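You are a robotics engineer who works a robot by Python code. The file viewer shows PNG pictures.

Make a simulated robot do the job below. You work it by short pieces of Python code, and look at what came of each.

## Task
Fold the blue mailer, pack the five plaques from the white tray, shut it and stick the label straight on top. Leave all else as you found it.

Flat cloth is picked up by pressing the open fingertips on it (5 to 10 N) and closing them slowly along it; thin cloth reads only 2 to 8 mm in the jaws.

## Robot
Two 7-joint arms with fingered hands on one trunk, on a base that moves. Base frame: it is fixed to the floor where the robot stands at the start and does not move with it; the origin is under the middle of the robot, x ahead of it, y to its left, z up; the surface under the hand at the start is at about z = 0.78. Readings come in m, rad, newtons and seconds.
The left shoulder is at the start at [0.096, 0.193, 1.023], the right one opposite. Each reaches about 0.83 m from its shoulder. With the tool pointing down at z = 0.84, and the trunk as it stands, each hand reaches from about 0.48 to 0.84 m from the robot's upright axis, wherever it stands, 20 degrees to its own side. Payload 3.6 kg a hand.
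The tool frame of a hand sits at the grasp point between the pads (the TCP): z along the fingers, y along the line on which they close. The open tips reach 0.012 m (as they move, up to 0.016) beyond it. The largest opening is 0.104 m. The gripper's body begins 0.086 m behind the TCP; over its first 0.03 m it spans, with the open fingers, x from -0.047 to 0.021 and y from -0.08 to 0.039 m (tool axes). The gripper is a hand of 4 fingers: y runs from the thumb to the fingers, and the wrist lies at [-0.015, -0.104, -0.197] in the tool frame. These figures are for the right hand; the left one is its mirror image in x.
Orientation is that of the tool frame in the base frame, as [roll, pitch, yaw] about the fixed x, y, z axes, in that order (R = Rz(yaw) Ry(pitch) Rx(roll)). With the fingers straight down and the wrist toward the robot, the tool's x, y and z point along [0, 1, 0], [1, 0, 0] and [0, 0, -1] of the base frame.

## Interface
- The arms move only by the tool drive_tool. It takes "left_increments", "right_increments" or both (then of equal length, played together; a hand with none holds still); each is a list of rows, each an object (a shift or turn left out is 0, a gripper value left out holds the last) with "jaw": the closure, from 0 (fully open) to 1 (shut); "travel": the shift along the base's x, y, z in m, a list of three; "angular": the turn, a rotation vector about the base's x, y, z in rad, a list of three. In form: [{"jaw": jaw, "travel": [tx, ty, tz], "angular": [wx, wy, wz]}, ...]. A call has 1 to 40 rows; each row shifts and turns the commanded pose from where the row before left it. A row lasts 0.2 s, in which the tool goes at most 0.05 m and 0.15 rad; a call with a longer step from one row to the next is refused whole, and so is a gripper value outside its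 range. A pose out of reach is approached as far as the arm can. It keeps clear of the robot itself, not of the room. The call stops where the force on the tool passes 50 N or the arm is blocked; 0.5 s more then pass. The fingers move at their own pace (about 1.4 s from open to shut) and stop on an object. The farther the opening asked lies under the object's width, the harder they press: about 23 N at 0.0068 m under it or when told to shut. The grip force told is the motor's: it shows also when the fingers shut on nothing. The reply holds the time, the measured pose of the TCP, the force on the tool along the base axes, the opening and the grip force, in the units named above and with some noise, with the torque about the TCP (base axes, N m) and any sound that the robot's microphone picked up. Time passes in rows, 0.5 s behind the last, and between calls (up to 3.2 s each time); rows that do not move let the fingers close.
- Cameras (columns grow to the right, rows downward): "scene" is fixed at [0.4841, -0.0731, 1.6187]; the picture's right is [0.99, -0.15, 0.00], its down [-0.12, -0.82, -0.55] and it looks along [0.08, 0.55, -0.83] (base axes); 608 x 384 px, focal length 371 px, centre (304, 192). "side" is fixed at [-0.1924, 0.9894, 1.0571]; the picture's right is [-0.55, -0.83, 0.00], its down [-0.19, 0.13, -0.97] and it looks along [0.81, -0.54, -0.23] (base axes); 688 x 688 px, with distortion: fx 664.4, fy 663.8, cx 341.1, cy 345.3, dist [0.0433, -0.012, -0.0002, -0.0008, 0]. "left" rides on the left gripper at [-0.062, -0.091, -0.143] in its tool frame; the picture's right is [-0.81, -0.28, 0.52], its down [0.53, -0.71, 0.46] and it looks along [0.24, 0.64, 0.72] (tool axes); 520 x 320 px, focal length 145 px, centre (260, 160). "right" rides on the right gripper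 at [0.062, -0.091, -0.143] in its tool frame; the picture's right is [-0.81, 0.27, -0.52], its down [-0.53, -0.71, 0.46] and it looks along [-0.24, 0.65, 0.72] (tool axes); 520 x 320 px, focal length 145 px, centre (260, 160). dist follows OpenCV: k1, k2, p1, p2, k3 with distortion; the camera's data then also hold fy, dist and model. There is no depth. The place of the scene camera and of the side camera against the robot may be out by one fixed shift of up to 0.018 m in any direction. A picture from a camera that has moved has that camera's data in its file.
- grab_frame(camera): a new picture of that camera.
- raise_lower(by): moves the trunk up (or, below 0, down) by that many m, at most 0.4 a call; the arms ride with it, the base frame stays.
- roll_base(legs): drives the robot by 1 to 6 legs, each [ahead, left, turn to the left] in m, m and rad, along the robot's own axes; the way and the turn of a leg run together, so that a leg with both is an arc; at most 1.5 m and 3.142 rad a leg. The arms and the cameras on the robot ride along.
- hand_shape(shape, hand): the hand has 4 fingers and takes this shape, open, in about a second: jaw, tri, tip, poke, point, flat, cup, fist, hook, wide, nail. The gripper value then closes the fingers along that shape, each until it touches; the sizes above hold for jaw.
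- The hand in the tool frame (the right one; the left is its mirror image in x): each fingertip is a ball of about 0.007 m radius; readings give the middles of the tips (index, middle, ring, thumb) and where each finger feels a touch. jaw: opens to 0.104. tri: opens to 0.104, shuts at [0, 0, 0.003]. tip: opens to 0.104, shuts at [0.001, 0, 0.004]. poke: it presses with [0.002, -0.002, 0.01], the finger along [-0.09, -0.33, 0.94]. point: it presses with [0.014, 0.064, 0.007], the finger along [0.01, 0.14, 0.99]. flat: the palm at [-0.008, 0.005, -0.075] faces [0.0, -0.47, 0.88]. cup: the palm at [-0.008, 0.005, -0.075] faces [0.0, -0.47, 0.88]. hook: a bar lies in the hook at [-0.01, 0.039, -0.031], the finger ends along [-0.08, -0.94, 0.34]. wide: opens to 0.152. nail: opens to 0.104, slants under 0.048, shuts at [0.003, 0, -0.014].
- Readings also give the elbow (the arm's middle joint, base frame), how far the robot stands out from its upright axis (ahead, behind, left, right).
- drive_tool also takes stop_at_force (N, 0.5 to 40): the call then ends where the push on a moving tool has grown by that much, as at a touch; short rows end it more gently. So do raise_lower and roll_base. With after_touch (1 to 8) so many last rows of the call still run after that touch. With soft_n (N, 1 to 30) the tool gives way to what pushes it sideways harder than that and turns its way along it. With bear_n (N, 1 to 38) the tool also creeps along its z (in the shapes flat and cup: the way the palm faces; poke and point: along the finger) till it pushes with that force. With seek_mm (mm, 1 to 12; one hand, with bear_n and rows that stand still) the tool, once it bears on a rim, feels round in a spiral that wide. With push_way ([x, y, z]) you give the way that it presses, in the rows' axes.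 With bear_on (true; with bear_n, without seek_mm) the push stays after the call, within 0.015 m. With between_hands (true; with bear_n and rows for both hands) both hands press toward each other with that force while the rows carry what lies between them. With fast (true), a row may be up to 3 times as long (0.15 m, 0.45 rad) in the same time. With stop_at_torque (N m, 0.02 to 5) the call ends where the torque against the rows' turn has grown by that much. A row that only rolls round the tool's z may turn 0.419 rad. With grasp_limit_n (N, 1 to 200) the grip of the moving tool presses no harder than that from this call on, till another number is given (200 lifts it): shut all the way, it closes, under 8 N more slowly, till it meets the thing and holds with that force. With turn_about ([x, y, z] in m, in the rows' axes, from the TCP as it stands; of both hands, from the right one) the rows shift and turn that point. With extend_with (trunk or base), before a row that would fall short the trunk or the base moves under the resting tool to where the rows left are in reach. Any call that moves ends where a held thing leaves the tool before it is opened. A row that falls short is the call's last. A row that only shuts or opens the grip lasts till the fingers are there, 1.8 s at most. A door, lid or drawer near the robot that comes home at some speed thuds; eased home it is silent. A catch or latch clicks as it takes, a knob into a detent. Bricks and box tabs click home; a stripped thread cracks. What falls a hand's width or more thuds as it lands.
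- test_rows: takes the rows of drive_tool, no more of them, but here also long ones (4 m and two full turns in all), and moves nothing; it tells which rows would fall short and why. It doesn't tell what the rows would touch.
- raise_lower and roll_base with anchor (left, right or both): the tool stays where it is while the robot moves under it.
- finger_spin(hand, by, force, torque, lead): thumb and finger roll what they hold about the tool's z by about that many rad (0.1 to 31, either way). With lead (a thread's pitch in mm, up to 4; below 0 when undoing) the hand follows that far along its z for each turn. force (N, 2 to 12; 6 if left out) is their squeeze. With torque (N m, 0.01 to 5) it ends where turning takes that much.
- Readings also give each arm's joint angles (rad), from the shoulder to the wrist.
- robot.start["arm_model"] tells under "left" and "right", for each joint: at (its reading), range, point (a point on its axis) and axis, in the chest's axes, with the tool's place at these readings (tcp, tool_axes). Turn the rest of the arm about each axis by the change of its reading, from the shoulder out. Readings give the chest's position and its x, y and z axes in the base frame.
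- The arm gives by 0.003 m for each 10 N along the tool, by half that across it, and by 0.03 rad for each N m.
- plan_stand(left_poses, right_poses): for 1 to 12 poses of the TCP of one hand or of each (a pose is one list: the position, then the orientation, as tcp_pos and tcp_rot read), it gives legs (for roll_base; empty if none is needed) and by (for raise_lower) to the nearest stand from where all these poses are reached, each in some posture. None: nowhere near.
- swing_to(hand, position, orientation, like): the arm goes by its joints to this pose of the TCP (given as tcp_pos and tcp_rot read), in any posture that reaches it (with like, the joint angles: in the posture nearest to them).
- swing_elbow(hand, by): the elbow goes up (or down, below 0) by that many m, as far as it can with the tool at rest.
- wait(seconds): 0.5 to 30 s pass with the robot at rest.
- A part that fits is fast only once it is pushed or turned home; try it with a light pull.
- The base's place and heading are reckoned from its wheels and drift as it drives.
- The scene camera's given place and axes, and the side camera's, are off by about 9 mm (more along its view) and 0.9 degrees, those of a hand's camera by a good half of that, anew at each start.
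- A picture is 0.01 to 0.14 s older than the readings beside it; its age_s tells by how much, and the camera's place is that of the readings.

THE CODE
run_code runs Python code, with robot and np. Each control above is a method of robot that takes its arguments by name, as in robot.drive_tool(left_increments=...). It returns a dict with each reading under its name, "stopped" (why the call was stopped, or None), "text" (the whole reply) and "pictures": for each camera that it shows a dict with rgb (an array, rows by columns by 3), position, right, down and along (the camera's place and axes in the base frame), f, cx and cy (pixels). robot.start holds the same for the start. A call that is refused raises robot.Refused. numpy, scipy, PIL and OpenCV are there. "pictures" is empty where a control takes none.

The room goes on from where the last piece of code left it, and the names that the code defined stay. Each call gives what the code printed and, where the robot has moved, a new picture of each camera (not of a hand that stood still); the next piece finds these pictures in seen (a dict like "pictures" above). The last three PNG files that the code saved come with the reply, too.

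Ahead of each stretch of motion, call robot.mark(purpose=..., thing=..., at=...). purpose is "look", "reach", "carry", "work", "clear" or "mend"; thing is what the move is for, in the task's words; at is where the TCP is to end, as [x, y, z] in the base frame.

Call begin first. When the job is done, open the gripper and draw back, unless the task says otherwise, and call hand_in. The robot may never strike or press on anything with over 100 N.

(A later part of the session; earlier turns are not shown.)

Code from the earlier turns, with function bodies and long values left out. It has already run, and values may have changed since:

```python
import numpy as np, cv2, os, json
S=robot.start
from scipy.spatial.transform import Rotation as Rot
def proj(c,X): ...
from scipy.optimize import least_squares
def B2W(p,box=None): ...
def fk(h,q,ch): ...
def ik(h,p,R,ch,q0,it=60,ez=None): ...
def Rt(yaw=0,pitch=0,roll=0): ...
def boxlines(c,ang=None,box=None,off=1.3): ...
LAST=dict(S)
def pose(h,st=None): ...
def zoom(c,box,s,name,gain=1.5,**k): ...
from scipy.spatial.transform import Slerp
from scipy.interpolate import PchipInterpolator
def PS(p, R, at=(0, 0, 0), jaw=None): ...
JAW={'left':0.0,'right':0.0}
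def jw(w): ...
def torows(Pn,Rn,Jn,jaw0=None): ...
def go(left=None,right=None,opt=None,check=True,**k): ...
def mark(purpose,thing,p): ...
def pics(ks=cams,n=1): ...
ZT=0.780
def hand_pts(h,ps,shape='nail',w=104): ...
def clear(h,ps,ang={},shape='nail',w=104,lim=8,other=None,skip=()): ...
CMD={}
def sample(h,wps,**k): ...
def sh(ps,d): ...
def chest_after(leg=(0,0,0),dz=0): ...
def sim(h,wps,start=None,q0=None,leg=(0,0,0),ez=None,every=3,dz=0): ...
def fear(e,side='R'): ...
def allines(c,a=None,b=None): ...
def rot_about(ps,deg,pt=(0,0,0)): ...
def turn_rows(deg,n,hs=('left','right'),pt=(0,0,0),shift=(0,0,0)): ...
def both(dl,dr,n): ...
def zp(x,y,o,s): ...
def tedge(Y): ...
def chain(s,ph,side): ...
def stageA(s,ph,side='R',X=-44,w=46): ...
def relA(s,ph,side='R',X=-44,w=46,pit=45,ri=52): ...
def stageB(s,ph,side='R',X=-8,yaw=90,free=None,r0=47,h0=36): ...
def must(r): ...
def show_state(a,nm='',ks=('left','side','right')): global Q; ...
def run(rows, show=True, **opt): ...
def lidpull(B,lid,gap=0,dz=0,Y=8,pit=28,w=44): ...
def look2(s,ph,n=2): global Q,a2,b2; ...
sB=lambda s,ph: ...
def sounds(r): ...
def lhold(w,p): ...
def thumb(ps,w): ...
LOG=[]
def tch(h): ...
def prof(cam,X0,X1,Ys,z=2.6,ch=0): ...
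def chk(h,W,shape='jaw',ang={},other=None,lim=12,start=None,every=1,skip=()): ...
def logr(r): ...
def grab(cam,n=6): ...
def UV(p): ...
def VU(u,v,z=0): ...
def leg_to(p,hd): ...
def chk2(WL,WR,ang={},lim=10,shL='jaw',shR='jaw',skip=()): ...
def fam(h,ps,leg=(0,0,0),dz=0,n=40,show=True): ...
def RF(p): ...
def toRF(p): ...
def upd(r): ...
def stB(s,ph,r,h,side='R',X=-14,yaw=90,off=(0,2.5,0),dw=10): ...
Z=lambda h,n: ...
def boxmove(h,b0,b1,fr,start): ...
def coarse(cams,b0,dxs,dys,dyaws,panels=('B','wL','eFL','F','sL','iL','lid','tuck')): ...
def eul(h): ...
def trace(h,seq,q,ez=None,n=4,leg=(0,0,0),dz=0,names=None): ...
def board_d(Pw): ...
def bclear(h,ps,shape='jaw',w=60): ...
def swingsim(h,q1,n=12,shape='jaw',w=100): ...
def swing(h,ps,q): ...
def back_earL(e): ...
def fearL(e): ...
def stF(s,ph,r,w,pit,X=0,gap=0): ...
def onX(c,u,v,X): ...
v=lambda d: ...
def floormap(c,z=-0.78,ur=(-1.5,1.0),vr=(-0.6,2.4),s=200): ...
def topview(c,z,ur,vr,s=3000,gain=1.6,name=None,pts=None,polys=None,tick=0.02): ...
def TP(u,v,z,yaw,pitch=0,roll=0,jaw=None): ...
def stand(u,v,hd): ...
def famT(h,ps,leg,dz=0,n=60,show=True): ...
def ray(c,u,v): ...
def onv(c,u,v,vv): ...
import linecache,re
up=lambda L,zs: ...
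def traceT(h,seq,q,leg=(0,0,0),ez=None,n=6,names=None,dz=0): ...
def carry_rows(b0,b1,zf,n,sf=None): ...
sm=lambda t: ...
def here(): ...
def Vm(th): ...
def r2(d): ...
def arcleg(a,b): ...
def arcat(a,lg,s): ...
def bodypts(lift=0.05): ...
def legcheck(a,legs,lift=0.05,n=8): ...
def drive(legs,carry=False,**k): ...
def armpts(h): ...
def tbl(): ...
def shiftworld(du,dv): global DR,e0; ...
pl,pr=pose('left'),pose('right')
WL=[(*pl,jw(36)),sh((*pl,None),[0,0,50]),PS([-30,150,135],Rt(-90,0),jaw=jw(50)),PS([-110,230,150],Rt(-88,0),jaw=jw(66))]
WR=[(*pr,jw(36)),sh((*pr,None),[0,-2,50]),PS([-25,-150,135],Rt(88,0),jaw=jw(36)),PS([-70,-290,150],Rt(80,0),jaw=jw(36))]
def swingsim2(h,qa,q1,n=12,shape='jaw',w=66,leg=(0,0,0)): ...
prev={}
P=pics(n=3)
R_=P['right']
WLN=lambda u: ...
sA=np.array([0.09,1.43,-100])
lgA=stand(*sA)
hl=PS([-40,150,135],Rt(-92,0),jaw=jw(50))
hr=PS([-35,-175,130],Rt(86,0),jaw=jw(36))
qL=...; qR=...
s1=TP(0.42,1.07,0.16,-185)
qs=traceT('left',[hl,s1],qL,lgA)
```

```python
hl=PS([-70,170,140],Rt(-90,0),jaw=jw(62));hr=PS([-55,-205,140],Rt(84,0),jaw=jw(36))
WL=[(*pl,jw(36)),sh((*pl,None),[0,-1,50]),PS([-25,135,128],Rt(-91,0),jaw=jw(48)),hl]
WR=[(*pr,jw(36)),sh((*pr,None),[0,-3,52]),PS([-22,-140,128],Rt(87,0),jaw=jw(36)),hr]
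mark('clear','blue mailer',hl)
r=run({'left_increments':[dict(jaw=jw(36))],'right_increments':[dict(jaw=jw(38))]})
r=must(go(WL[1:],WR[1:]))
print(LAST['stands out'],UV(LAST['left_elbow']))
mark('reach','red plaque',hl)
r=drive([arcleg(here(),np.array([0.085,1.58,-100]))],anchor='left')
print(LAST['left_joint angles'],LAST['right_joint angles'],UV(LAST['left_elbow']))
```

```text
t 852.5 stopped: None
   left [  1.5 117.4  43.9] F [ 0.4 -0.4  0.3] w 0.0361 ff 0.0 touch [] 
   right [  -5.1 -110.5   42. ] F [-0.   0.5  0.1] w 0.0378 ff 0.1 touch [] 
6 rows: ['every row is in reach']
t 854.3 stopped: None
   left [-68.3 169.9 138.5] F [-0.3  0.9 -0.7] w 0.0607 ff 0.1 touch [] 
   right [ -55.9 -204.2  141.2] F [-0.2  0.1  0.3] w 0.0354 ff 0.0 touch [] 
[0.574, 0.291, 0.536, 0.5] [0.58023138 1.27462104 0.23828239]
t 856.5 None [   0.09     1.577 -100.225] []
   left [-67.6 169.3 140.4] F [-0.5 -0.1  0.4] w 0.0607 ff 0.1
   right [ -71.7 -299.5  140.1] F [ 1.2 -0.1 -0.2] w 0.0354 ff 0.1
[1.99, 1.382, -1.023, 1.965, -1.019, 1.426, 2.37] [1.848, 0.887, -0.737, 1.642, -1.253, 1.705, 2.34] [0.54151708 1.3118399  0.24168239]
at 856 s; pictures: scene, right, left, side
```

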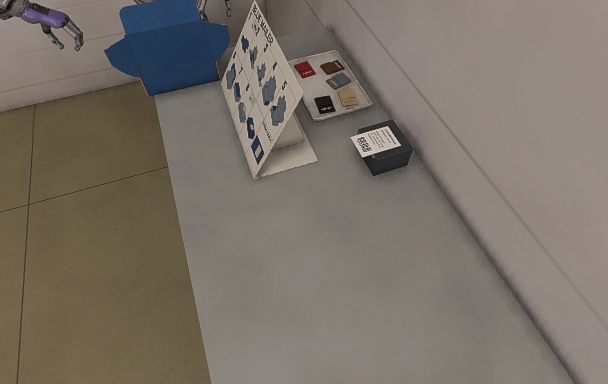

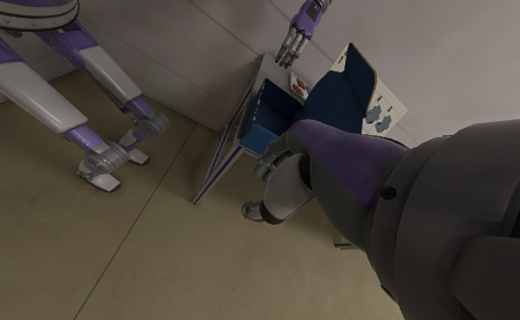

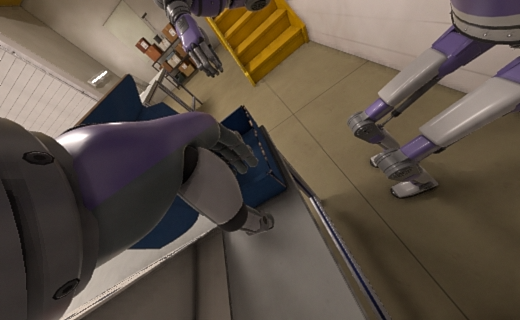

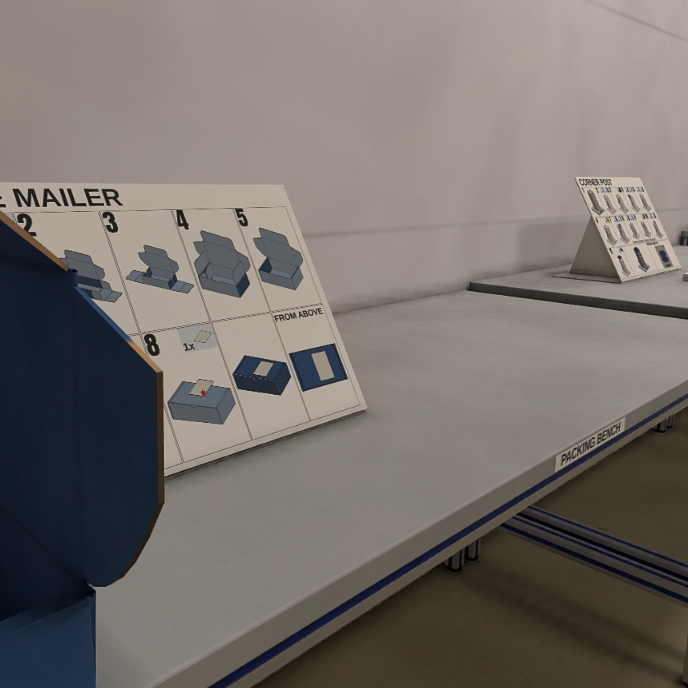

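```python
def jpath(h,qf,n=None,jaw=None,show=True,w=66):
    # rows along a joint path qf(t), tied to the commanded pose at the start
    ch=chest_after();ts=np.linspace(0,1,241);F=[fk(h,qf(t),ch) for t in ts]
    dp=CMD[h][0]-F[0][0];dR=Rot.from_matrix(CMD[h][1]@F[0][1].T).as_rotvec()
    Pn=np.array([f[0]+dp*(1-t) for f,t in zip(F,ts)]);Rn=Rot.from_rotvec(np.outer(1-ts,dR))*Rot.from_matrix(np.array([f[1] for f in F]))
    Qs=np.array([qf(t) for t in ts])
    d=np.maximum(np.maximum(np.linalg.norm(np.diff(Pn,axis=0),axis=1)/0.042,(Rn[1:]*Rn[:-1].inv()).magnitude()/0.125),np.abs(np.diff(Qs,axis=0)).max(1)/0.16);T=np.r_[0,np.cumsum(d)]
    n=n or int(np.ceil(T[-1]*1.15));s=np.linspace(0,1,n+1);s=0.72*s+0.28*(3*s**2-2*s**3);tt=np.interp(s*T[-1],T,ts)
    P2=np.stack([np.interp(tt,ts,Pn[:,i]) for i in range(3)],1);R2_=Slerp(ts,Rn)(tt)
    if show:
        for i in range(0,n+1,2):
            pts=fk(h,qf(tt[i]),ch)[2];ps=(P2[i],R2_[i].as_matrix());Pq,Rr,N=hand_pts(h,ps,'jaw',w);uu=UV(B2W(Pq/1000+[0,0,ZT]))
            print(i,UV(P2[i]).round(2),qf(tt[i]).round(2),'elb',UV(pts[3]).round(2),'umax %.2f'%(uu[:,0]+Rr/1000).max(),clear(h,ps,{},'jaw',w,lim=45),bclear(h,ps,'jaw',w))
    return torows(P2,R2_,np.full(n+1,JAW[h]) if jaw is None else np.linspace(JAW[h],jaw,n+1)),(P2[-1],R2_[-1].as_matrix())
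qa=np.array(LAST['left_joint angles'])
tL=TP(0.505,1.12,0.125,-160);q1,e,_=ik('left',tL[0],tL[1],chest_after(),[qa[0],qa[1],qa[2],qa[3],qa[4]+np.pi,-qa[5],qa[6]-np.pi]);print(q1.round(2),e)
def qf(t):
    a=1-(1-t)**2.5;return qa+(q1-qa)*np.r_[[a]*4,[t]*3]
rows,pe=jpath('left',qf);print(len(rows))
print(robot.test_rows(left_increments=rows)['text'][:300])
# a pose that only the other wrist posture reaches
t2=TP(0.45,1.05,0.13,-80);ex=torows(*sample('left',[t2],start=pe,n=3,v=1,w=1))
print(robot.test_rows(left_increments=rows+ex)['text'][:400] if len(rows+ex)<=40 else 'long')
```

```text
[ 1.87  1.76 -1.06  1.53  2.24 -1.53 -1.22] 1.9264949855016415e-07
0 [0.27 1.11 0.14] [ 1.99  1.38 -1.02  1.96 -1.02  1.43  2.37] elb [0.54 1.31 0.24] umax 0.42 [] wrist-board 114
2 [0.26 1.1  0.16] [ 1.98  1.42 -1.03  1.93 -0.9   1.32  2.24] elb [0.54 1.32 0.24] umax 0.44 [] wrist-board 108
4 [0.25 1.08 0.18] [ 1.97  1.45 -1.03  1.89 -0.77  1.2   2.1 ] elb [0.55 1.33 0.25] umax 0.46 [] wrist-board 105
6 [0.25 1.06 0.2 ] [ 1.96  1.49 -1.03  1.85 -0.63  1.08  1.94] elb [0.55 1.34 0.25] umax 0.48 [] flange-board 98
8 [0.26 1.03 0.24] [ 1.95  1.52 -1.04  1.81 -0.48  0.94  1.78] elb [0.56 1.35 0.25] umax 0.50 ['f-tuck 28'] th-board 87
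10 [0.28 1.   0.27] [ 1.93  1.55 -1.04  1.77 -0.33  0.8   1.61] elb [0.56 1.36 0.25] umax 0.52 [] th-board 59
12 [0.32 0.97 0.3 ] [ 1.92  1.59 -1.05  1.73 -0.16  0.65  1.42] elb [0.56 1.37 0.25] umax 0.54 [] th-board 25
14 [0.37 0.94 0.33] [ 1.91  1.62 -1.05  1.7   0.02  0.49  1.23] elb [0.56 1.38 0.26] umax 0.56 [] th-board 29
16 [0.43 0.91 0.34] [ 1.91  1.65 -1.05  1.66  0.21  0.31  1.02] elb [0.56 1.39 0.26] umax 0.58 [] th-board 87
18 [0.49 0.9  0.34] [ 1.9   1.67 -1.05  1.63  0.41  0.13  0.8 ] elb [0.57 1.4  0.26] umax 0.60 [] th-board 147
20 [0.56 0.9  0.32] [ 1.89  1.7  -1.06  1.6   0.63 -0.06  0.56] elb [0.57 1.4  0.26] umax 0.61 [] cam-board 173
22 [0.61 0.91 0.28] [ 1.88  1.72 -1.06  1.58  0.85 -0.27  0.31] elb [0.57 1.41 0.27] umax 0.63 [] cam-board 190
24 [0.64 0.93 0.23] [ 1.88  1.74 -1.06  1.56  1.08 -0.48  0.05] elb [0.57 1.42 0.27] umax 0.66 [] cam-board 208
26 [0.64 0.96 0.19] [ 1.87  1.75 -1.06  1.55  1.3  -0.68 -0.19] elb [0.57 1.42 0.27] umax 0.67 [] palm-board 211
28 [0.63 0.99 0.15] [ 1.87  1.76 -1.06  1.54  1.5  -0.86 -0.4 ] elb [0.57 1.42 0.27] umax 0.65 [] palm-board 195
30 [0.61 1.02 0.13] [ 1.87  1.76 -1.06  1.53  1.68 -1.02 -0.6 ] elb [0.57 1.42 0.27] umax 0.65 [] palm-board 176
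32 [0.58 1.05 0.12] [ 1.87  1.76 -1.06  1.53  1.83 -1.16 -0.77] elb [0.57 1.42 0.27] umax 0.65 [] f-board 158
34 [0.55 1.07 0.12] [ 1.87  1.76 -1.06  1.53  1.97 -1.28 -0.92] elb [0.57 1.42 0.27] umax 0.65 [] f-board 150
36 [0.53 1.09 0.12] [ 1.87  1.76 -1.06  1.53  2.09 -1.39 -1.05] elb [0.57 1.42 0.27] umax 0.65 [] f-board 146
38 [0.51 1.11 0.12] [ 1.87  1.76 -1.06  1.53  2.19 -1.48 -1.17] elb [0.57 1.42 0.27] umax 0.65 [] f-board 145
39
every row is in reach
left fingertips at the last pose, as now bent (base frame): [[0.562, 1.165, 0.9], [0.57, 1.151, 0.9], [0.578, 1.135, 0.904], [0.63, 1.2, 0.901]]
long
at 856 s; pictures: scene, side
```

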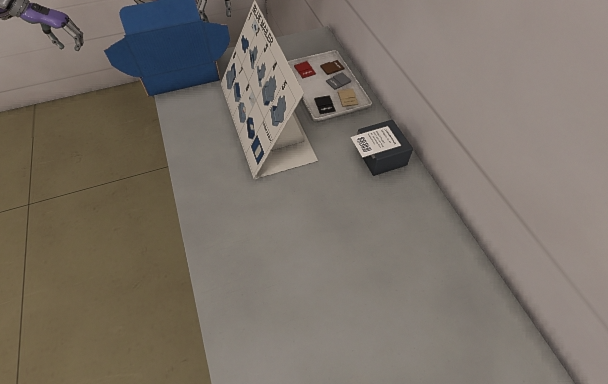

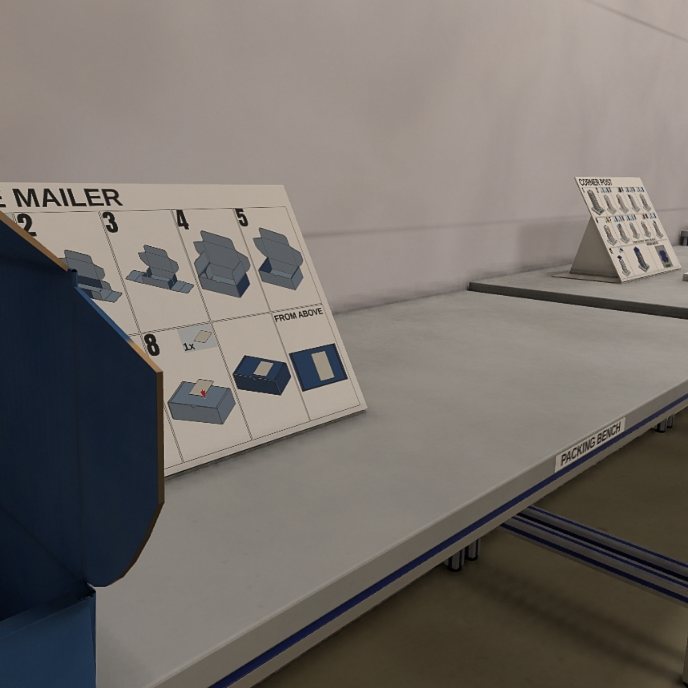

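```python
tL=TP(0.485,1.135,0.125,-158);q1,e,_=ik('left',tL[0],tL[1],chest_after(),[qa[0],qa[1],qa[2],qa[3],qa[4]+np.pi,-qa[5],qa[6]-np.pi]);print(q1.round(2),e)
def qf(t):
    a=1-(1-t)**4;b=t**1.25;c=t**1.05
    return qa+(q1-qa)*np.r_[[a]*4,b,c,b]
rows,pe=jpath('left',qf);print(len(rows))
print(robot.test_rows(left_increments=rows[:40])['text'][:60])
rows2,_=jpath('left',qf,n=34,show=False)
t2=TP(0.45,1.05,0.13,-70);ex=torows(*sample('left',[t2],start=pe,n=5,v=1,w=1));print(len(rows2+ex))
print(robot.test_rows(left_increments=rows2+ex)['text'][:400])
print('without the turnover:',robot.test_rows(left_increments=torows(*sample('left',[tL,t2],n=20,v=1,w=1)))['text'][:300])
```

```text
[ 1.87  1.84 -1.09  1.67  2.26 -1.44 -1.14] 9.892559736777788e-08
0 [0.27 1.11 0.14] [ 1.99  1.38 -1.02  1.96 -1.02  1.43  2.37] elb [0.54 1.31 0.24] umax 0.42 [] wrist-board 114
2 [0.28 1.09 0.15] [ 1.97  1.46 -1.03  1.91 -0.94  1.31  2.29] elb [0.55 1.34 0.25] umax 0.46 [] flange-board 108
4 [0.3  1.07 0.16] [ 1.95  1.54 -1.04  1.86 -0.84  1.17  2.17] elb [0.56 1.36 0.25] umax 0.49 [] f-board 96
6 [0.31 1.05 0.19] [ 1.93  1.6  -1.05  1.82 -0.71  1.03  2.03] elb [0.56 1.38 0.26] umax 0.52 [] f-board 72
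8 [0.33 1.02 0.22] [ 1.92  1.66 -1.06  1.79 -0.56  0.88  1.88] elb [0.57 1.39 0.26] umax 0.55 [] f-board 47
10 [0.36 0.99 0.25] [ 1.9   1.7  -1.07  1.76 -0.4   0.72  1.71] elb [0.57 1.41 0.26] umax 0.57 [] f-board 25
12 [0.4  0.97 0.28] [ 1.89  1.74 -1.07  1.73 -0.22  0.55  1.52] elb [0.57 1.42 0.27] umax 0.59 [] f-board 37
14 [0.45 0.95 0.31] [ 1.88  1.77 -1.08  1.71 -0.02  0.37  1.3 ] elb [0.57 1.43 0.27] umax 0.60 [] f-board 90
16 [0.51 0.93 0.32] [ 1.88  1.8  -1.08  1.7   0.2   0.17  1.06] elb [0.57 1.43 0.27] umax 0.61 [] f-board 150
18 [0.57 0.93 0.31] [ 1.87  1.82 -1.08  1.69  0.46 -0.04  0.79] elb [0.57 1.44 0.28] umax 0.62 [] palm-board 199
20 [0.62 0.94 0.28] [ 1.87  1.83 -1.09  1.68  0.73 -0.26  0.5 ] elb [0.57 1.44 0.28] umax 0.64 [] cam-board 211
22 [0.64 0.96 0.24] [ 1.87  1.83 -1.09  1.67  1.   -0.48  0.21] elb [0.57 1.44 0.28] umax 0.66 [] palm-board 219
24 [0.64 0.99 0.19] [ 1.87  1.84 -1.09  1.67  1.24 -0.67 -0.05] elb [0.57 1.45 0.28] umax 0.66 [] palm-board 208
26 [0.62 1.01 0.16] [ 1.87  1.84 -1.09  1.67  1.45 -0.83 -0.28] elb [0.57 1.45 0.28] umax 0.64 [] palm-board 190
28 [0.59 1.04 0.13] [ 1.87  1.84 -1.09  1.67  1.65 -0.98 -0.48] elb [0.57 1.45 0.28] umax 0.63 [] palm-board 171
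30 [0.56 1.07 0.12] [ 1.87  1.84 -1.09  1.67  1.81 -1.11 -0.66] elb [0.57 1.45 0.28] umax 0.63 [] f-board 154
32 [0.54 1.09 0.12] [ 1.87  1.84 -1.09  1.67  1.96 -1.22 -0.82] elb [0.57 1.45 0.28] umax 0.63 [] f-board 149
34 [0.51 1.11 0.12] [ 1.87  1.84 -1.09  1.67  2.1  -1.32 -0.97] elb [0.57 1.45 0.28] umax 0.63 [] f-board 144
36 [0.49 1.13 0.12] [ 1.87  1.84 -1.09  1.67  2.21 -1.4  -1.09] elb [0.57 1.45 0.28] umax 0.63 [] f-board 147
37
every row is in reach
left fingertips at the last pose, as n
39
left hand would fall short: row 38, 39 (row 38: joint 2, 7 at its end (1 is at the shoulder); short by 0.004 m and 0.052 rad; another posture of the arm reaches the last pose; with extend_with the robot looks for a place from which the rows are in reach)
left fingertips at the last pose, as now bent (base frame): [[0.571, 1.064, 0.905], [0.585, 1.073, 0.905], [0.6, 1.081, 0.909], [0.536, 1.133, 0.
without the turnover: left hand would fall short: row 17, 18, 19, 20 (row 17: joint 2, 7 at its end (1 is at the shoulder); short by 0.01 m and 0.087 rad; another posture of the arm reaches the last pose; with extend_with the robot looks for a place from which the rows are in reach)
left fingertips at the last pose, as n
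at 856 s; pictures: scene, side
```

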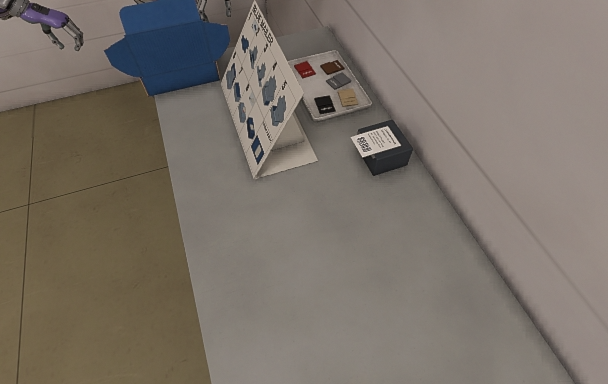

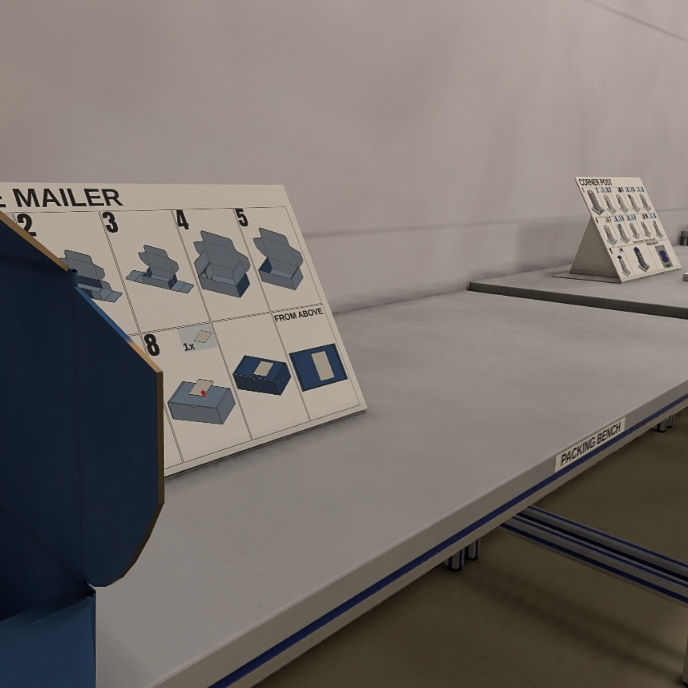

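```python
def armq(wr,q0,ez):
    ch=chest_after();f=lambda x:np.r_[fk('left',np.r_[x,q0[4:]],ch)[2][5]-wr,0.3*(fk('left',np.r_[x,q0[4:]],ch)[2][3][2]-ZT-ez),0.01*(x-q0[:4])]
    return least_squares(f,q0[:4]).x
am=armq(VU(0.47,1.15,0.36),qa,0.26);am2=armq(VU(0.50,1.15,0.35),qa,0.265);print(am.round(2),am2.round(2))
ssum=qa[4]+qa[6];esum=q1[4]+q1[6]
def mk(c5,b1,b2):
    K=[qa,np.r_[0.35*qa[:4]+0.65*am,(qa[4]+c5)/2,0.9,ssum-(qa[4]+c5)/2],np.r_[am,c5,b1,ssum-c5],np.r_[am,c5,0,ssum-c5],np.r_[am,c5+0.1,-b2,ssum-c5-0.1],np.r_[am2,c5+1.1,-b2-0.15,ssum-c5-1.2],np.r_[(am2+q1[:4])/2,1.6,-0.95,esum-1.6],q1]
    I=PchipInterpolator(np.linspace(0,1,len(K)),np.array(K));return lambda t:I(t)
for c5,b1,b2 in[(-0.6,0.4,0.35),(-0.6,0.4,0.5),(-0.2,0.4,0.35),(0.1,0.4,0.35),(0.3,0.4,0.3)]:
    qf=mk(c5,b1,b2);rows2,pe=jpath('left',qf,n=34,show=False);ex=torows(*sample('left',[t2],start=pe,n=5,v=1,w=1))
    print(c5,b1,b2,len(jpath('left',qf,show=False)[0]),robot.test_rows(left_increments=rows2+ex)['text'][:110].split('\n')[0])
```

```text
[ 2.05  1.69 -1.05  1.95] [ 2.01  1.74 -1.06  1.89]
-0.6 0.4 0.35 43 every row is in reach
-0.6 0.4 0.5 44 every row is in reach
-0.2 0.4 0.35 42 every row is in reach
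0.1 0.4 0.35 42 every row is in reach
0.3 0.4 0.3 43 every row is in reach
at 856 s; pictures: scene, side
```

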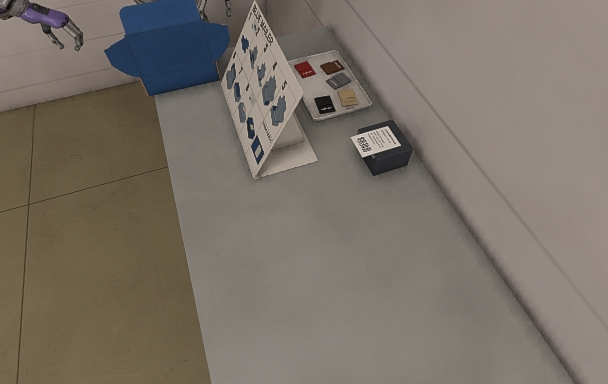

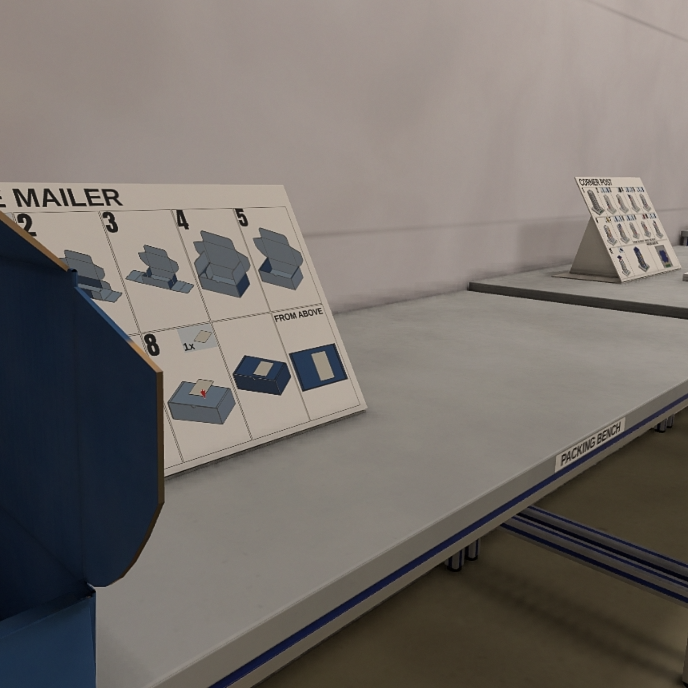

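```python
qf=mk(-0.1,0.4,0.33);rows,pe=jpath('left',qf,n=40)
print(max(np.linalg.norm(r['travel']) for r in rows),max(np.linalg.norm(r['angular']) for r in rows))
print(robot.test_rows(left_increments=rows)['text'][:100])
rows2,pe=jpath('left',qf,n=36,show=False);ex=torows(*sample('left',[t2],start=pe,n=4,v=1,w=1));print(robot.test_rows(left_increments=rows2+ex)['text'][:100])
```

```text
0 [0.27 1.11 0.14] [ 1.99  1.38 -1.02  1.96 -1.02  1.43  2.37] elb [0.54 1.31 0.24] umax 0.42 [] wrist-board 114
2 [0.26 1.1  0.16] [ 2.    1.44 -1.03  1.96 -0.91  1.3   2.26] elb [0.55 1.33 0.25] umax 0.44 [] wrist-board 120
4 [0.25 1.09 0.19] [ 2.01  1.49 -1.03  1.96 -0.79  1.16  2.14] elb [0.55 1.35 0.25] umax 0.45 [] flange-board 126
6 [0.24 1.08 0.22] [ 2.02  1.55 -1.04  1.96 -0.66  1.02  2.01] elb [0.56 1.36 0.25] umax 0.47 [] flange-board 130
8 [0.25 1.06 0.27] [ 2.03  1.59 -1.04  1.95 -0.52  0.86  1.87] elb [0.56 1.38 0.26] umax 0.49 ['f-tuck 42'] th-board 122
10 [0.26 1.04 0.31] [ 2.04  1.64 -1.05  1.95 -0.34  0.7   1.69] elb [0.56 1.39 0.26] umax 0.50 [] th-board 114
12 [0.28 1.02 0.35] [ 2.05  1.68 -1.05  1.95 -0.15  0.52  1.5 ] elb [0.57 1.4  0.26] umax 0.51 [] th-board 109
14 [0.32 0.99 0.38] [ 2.05  1.69 -1.05  1.95 -0.1   0.29  1.45] elb [0.57 1.4  0.26] umax 0.51 [] th-board 96
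16 [0.36 0.96 0.39] [ 2.05  1.69 -1.05  1.95 -0.1   0.04  1.45] elb [0.57 1.4  0.26] umax 0.51 [] th-board 93
18 [0.41 0.94 0.4 ] [ 2.05  1.69 -1.05  1.95 -0.06 -0.21  1.41] elb [0.57 1.4  0.26] umax 0.51 [] th-board 117
20 [0.45 0.93 0.39] [ 2.05  1.69 -1.05  1.94  0.16 -0.37  1.18] elb [0.57 1.41 0.26] umax 0.52 [] th-board 132
22 [0.47 0.93 0.36] [ 2.03  1.71 -1.05  1.93  0.46 -0.41  0.85] elb [0.57 1.41 0.26] umax 0.53 [] th-board 127
24 [0.48 0.93 0.32] [ 2.02  1.72 -1.06  1.91  0.75 -0.43  0.53] elb [0.57 1.41 0.26] umax 0.54 [] th-board 125
26 [0.49 0.94 0.29] [ 2.    1.74 -1.06  1.88  1.03 -0.49  0.21] elb [0.57 1.42 0.27] umax 0.55 [] f-board 114
28 [0.51 0.95 0.24] [ 1.98  1.76 -1.06  1.85  1.27 -0.64 -0.08] elb [0.57 1.42 0.27] umax 0.56 [] f-board 107
30 [0.53 0.98 0.19] [ 1.96  1.77 -1.07  1.81  1.44 -0.81 -0.3 ] elb [0.57 1.43 0.27] umax 0.58 [] palm-board 111
32 [0.53 1.02 0.16] [ 1.93  1.79 -1.07  1.77  1.62 -0.97 -0.51] elb [0.57 1.43 0.27] umax 0.59 [] f-board 112
34 [0.53 1.05 0.13] [ 1.91  1.8  -1.08  1.74  1.8  -1.1  -0.7 ] elb [0.57 1.44 0.27] umax 0.60 [] f-board 118
36 [0.51 1.08 0.12] [ 1.9   1.82 -1.08  1.72  1.97 -1.23 -0.87] elb [0.57 1.44 0.27] umax 0.61 [] f-board 128
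38 [0.5  1.11 0.12] [ 1.88  1.83 -1.08  1.69  2.13 -1.34 -1.02] elb [0.57 1.44 0.28] umax 0.62 [] f-board 137
40 [0.48 1.14 0.12] [ 1.87  1.84 -1.09  1.67  2.26 -1.44 -1.14] elb [0.57 1.45 0.28] umax 0.63 [] f-board 152
0.030294895221629817 0.12623021294772466
every row is in reach
left fingertips at the last pose, as now bent (base frame): [[0.54, 1.174, 0.9
every row is in reach
left fingertips at the last pose, as now bent (base frame): [[0.572, 1.064, 0.
at 856 s; pictures: scene, side
```

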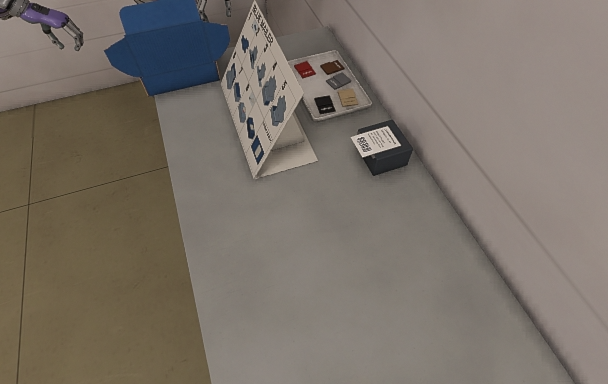

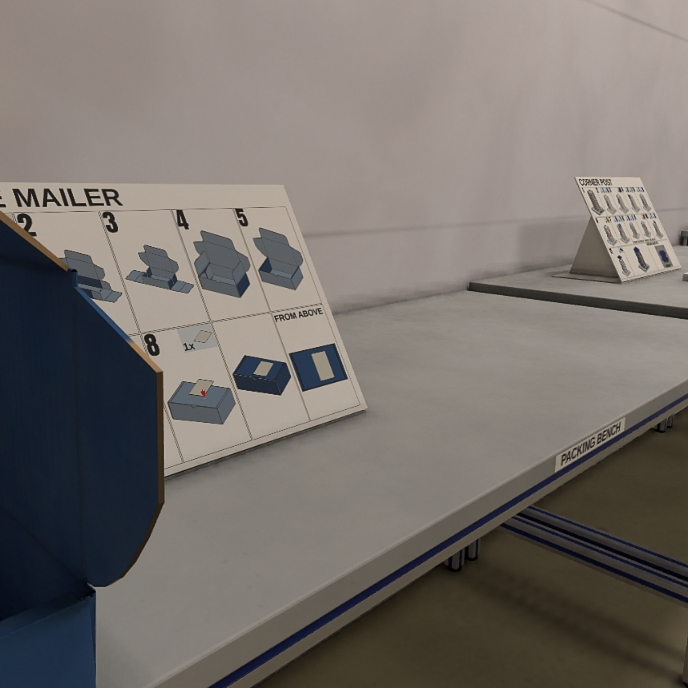

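```python
mark('reach','red plaque',pe)
r=must(run({'left_increments':rows}))
print(LAST['left_joint angles'],UV(LAST['left_elbow']).round(3))
if LAST['left_joint angles'][5]<0:
    mark('reach','red plaque',VU(0.485,0.985,0.125))
    r=drive([arcleg(here(),np.array([0.09,1.43,-100]))])
    print(LAST['left_joint angles'],UV(LAST['left_elbow']).round(3),UV(pose('left')[0]))
```

```text
t 864.9 stopped: None
   left [-89.5 387.9 125.6] F [ 0.4 -0.3  0.6] w 0.0606 ff 0.0 touch [] 
   right [ -71.6 -299.8  140.1] F [ 0.1 -0.  -0.5] w 0.0354 ff 0.1 touch [] 
[1.552, 1.901, -0.897, 1.67, 2.377, -1.349, -1.227] [0.564 1.446 0.308]
t 866.6 None [   0.082    1.433 -100.225] []
   left [ 56.3 390.4 124.2] F [ 0.9 -0.3  0.3] w 0.0606 ff 0.0
   right [  75.9 -297.4  139.7] F [ 0.1 -0.6 -0.6] w 0.0354 ff 0.0
[1.552, 1.901, -0.899, 1.672, 2.377, -1.349, -1.229] [0.567 1.303 0.308] [0.48739123 0.98870091 0.12418239]
at 867 s; pictures: scene, right, left, side
```

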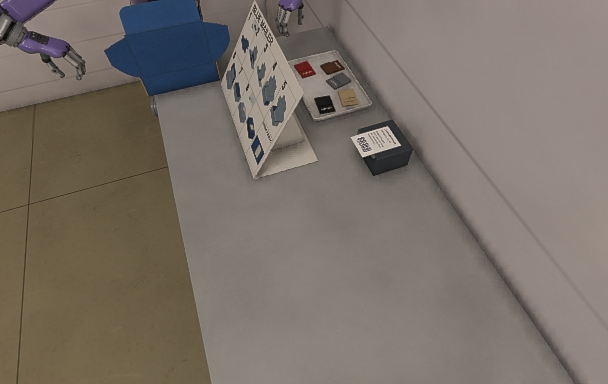

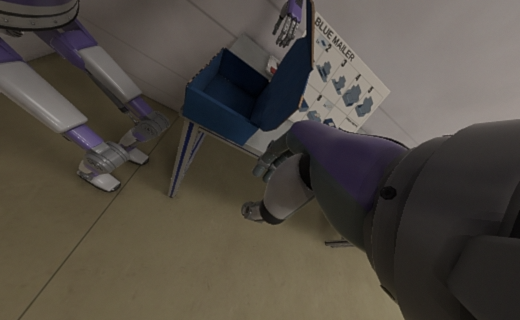

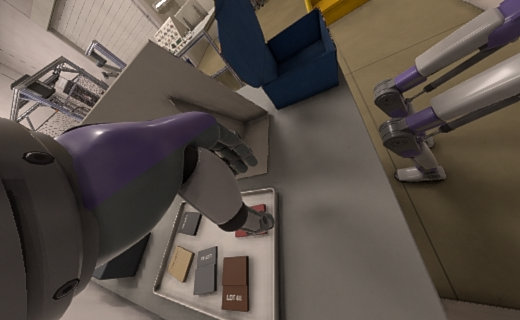

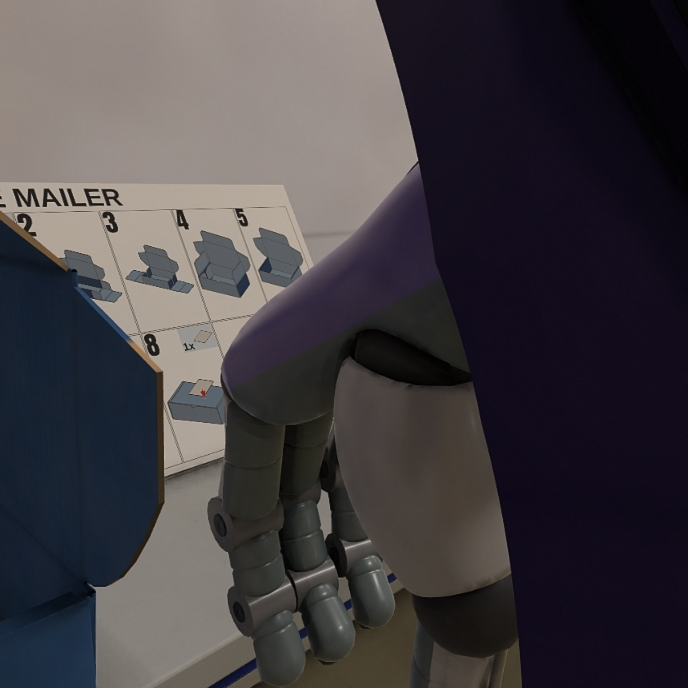

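```python
P=pics(['left','scene'],8);L1=P['left'];SC=P['scene']
zoom(L1,(140,180,300,320),7,'/tmp/z1.png',1.7)
topview(L1,0.007,(0.42,0.68),(0.65,0.99),s=3400,name='/tmp/z2.png')
topview(SC,0.007,(0.42,0.68),(0.65,0.99),s=3400,name='/tmp/z3.png')
print(UV(L1['position']))
```

```text
[0.54313939 1.07972042 0.25708737]
at 867 s; pictures: z1.png, z2.png, z3.png
```

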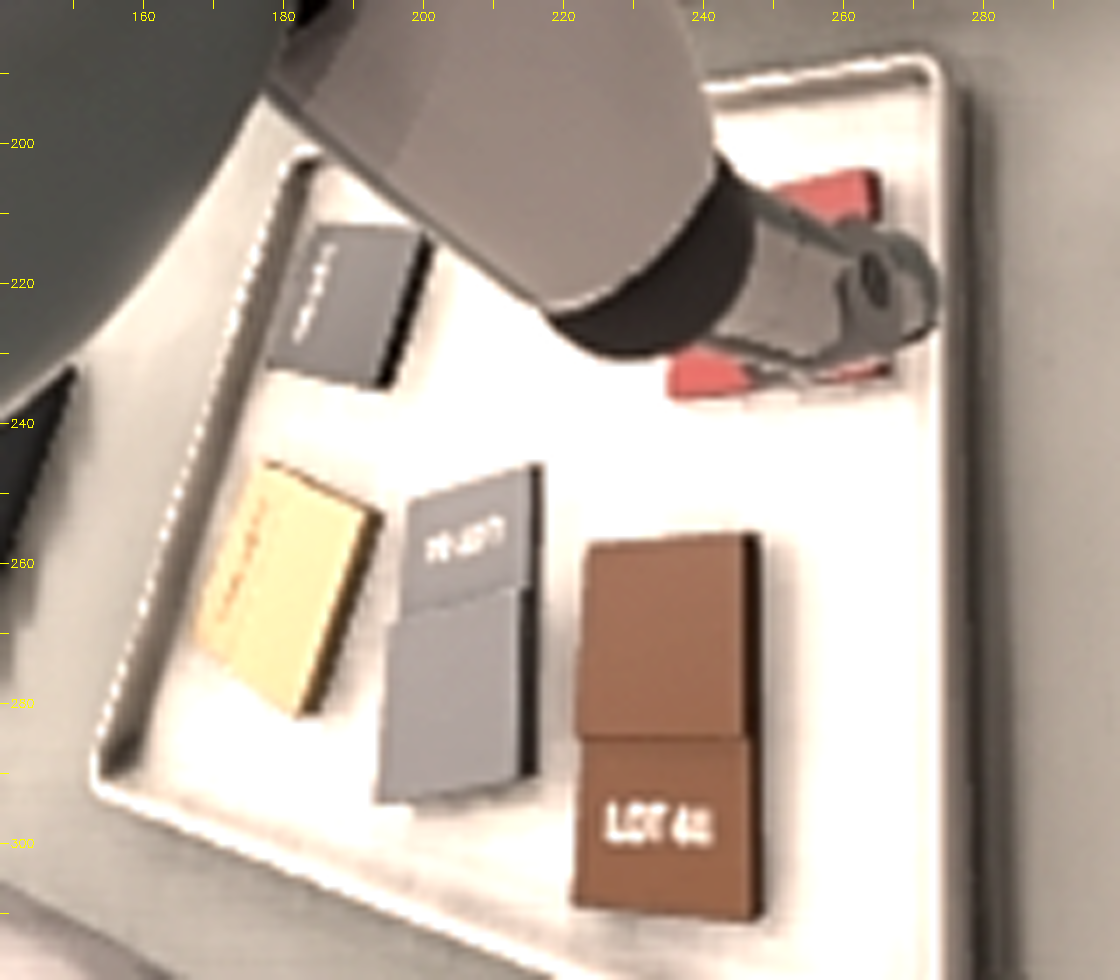

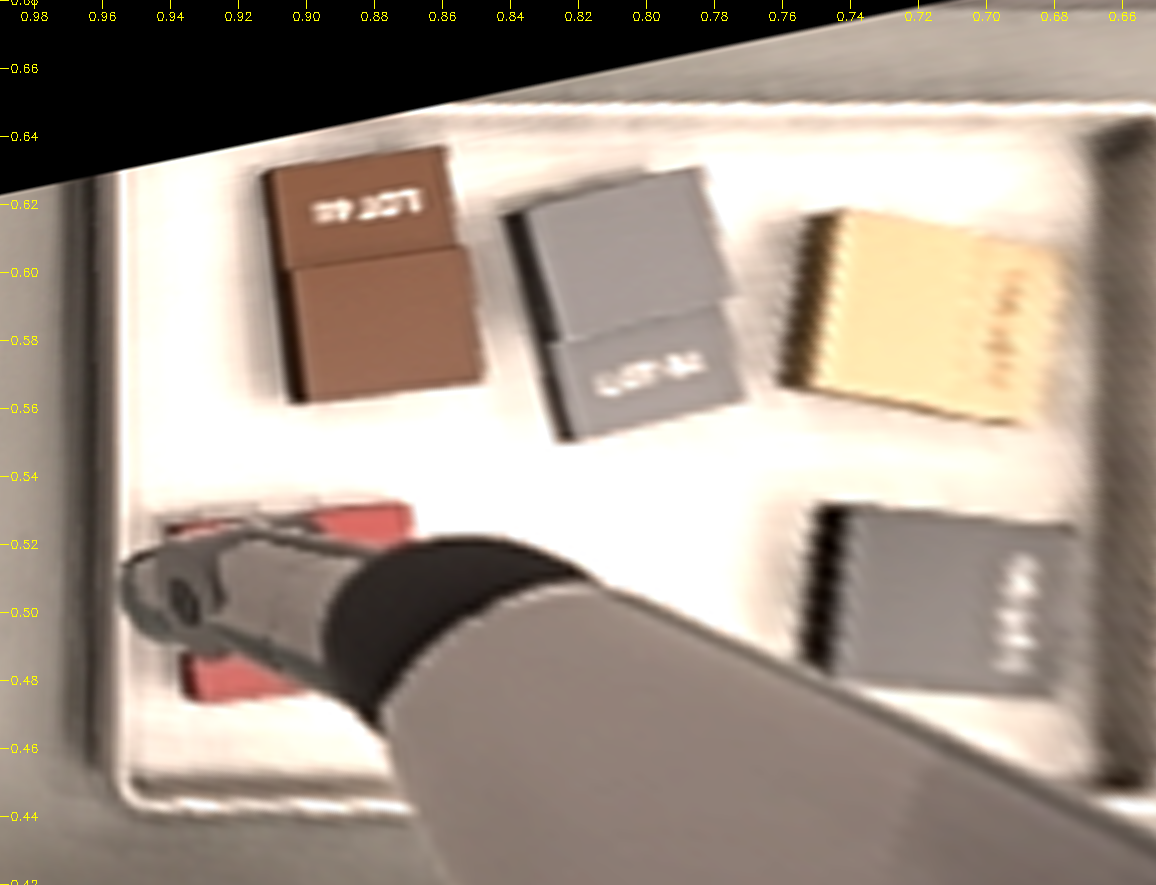

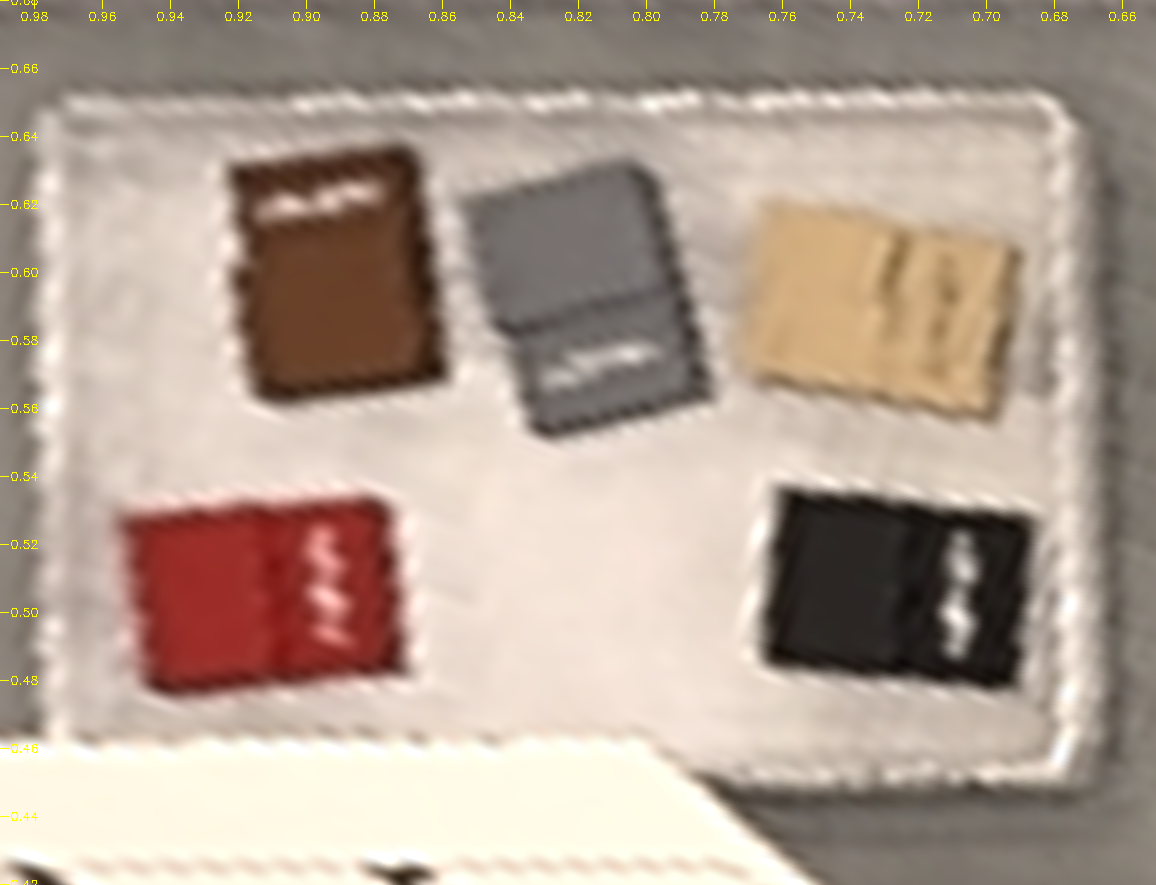

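```python
zoom(L1,(200,0,460,320),3.5,'/tmp/z1.png',1.6,lines=boxlines(L1)+[proj(L1,L) for L in tbl()])
tips=np.array([pose('left')[0]+pose('left')[1]@np.array(t) for t in LAST['left_fingertips']])
zoom(SC,(260,0,330,50),12,'/tmp/z2.png',1.5,pts=proj(SC,tips))
zoom(L1,(140,180,300,320),7,'/tmp/z3.png',1.0)
```

```text
at 867 s; pictures: z1.png, z2.png, z3.png
```

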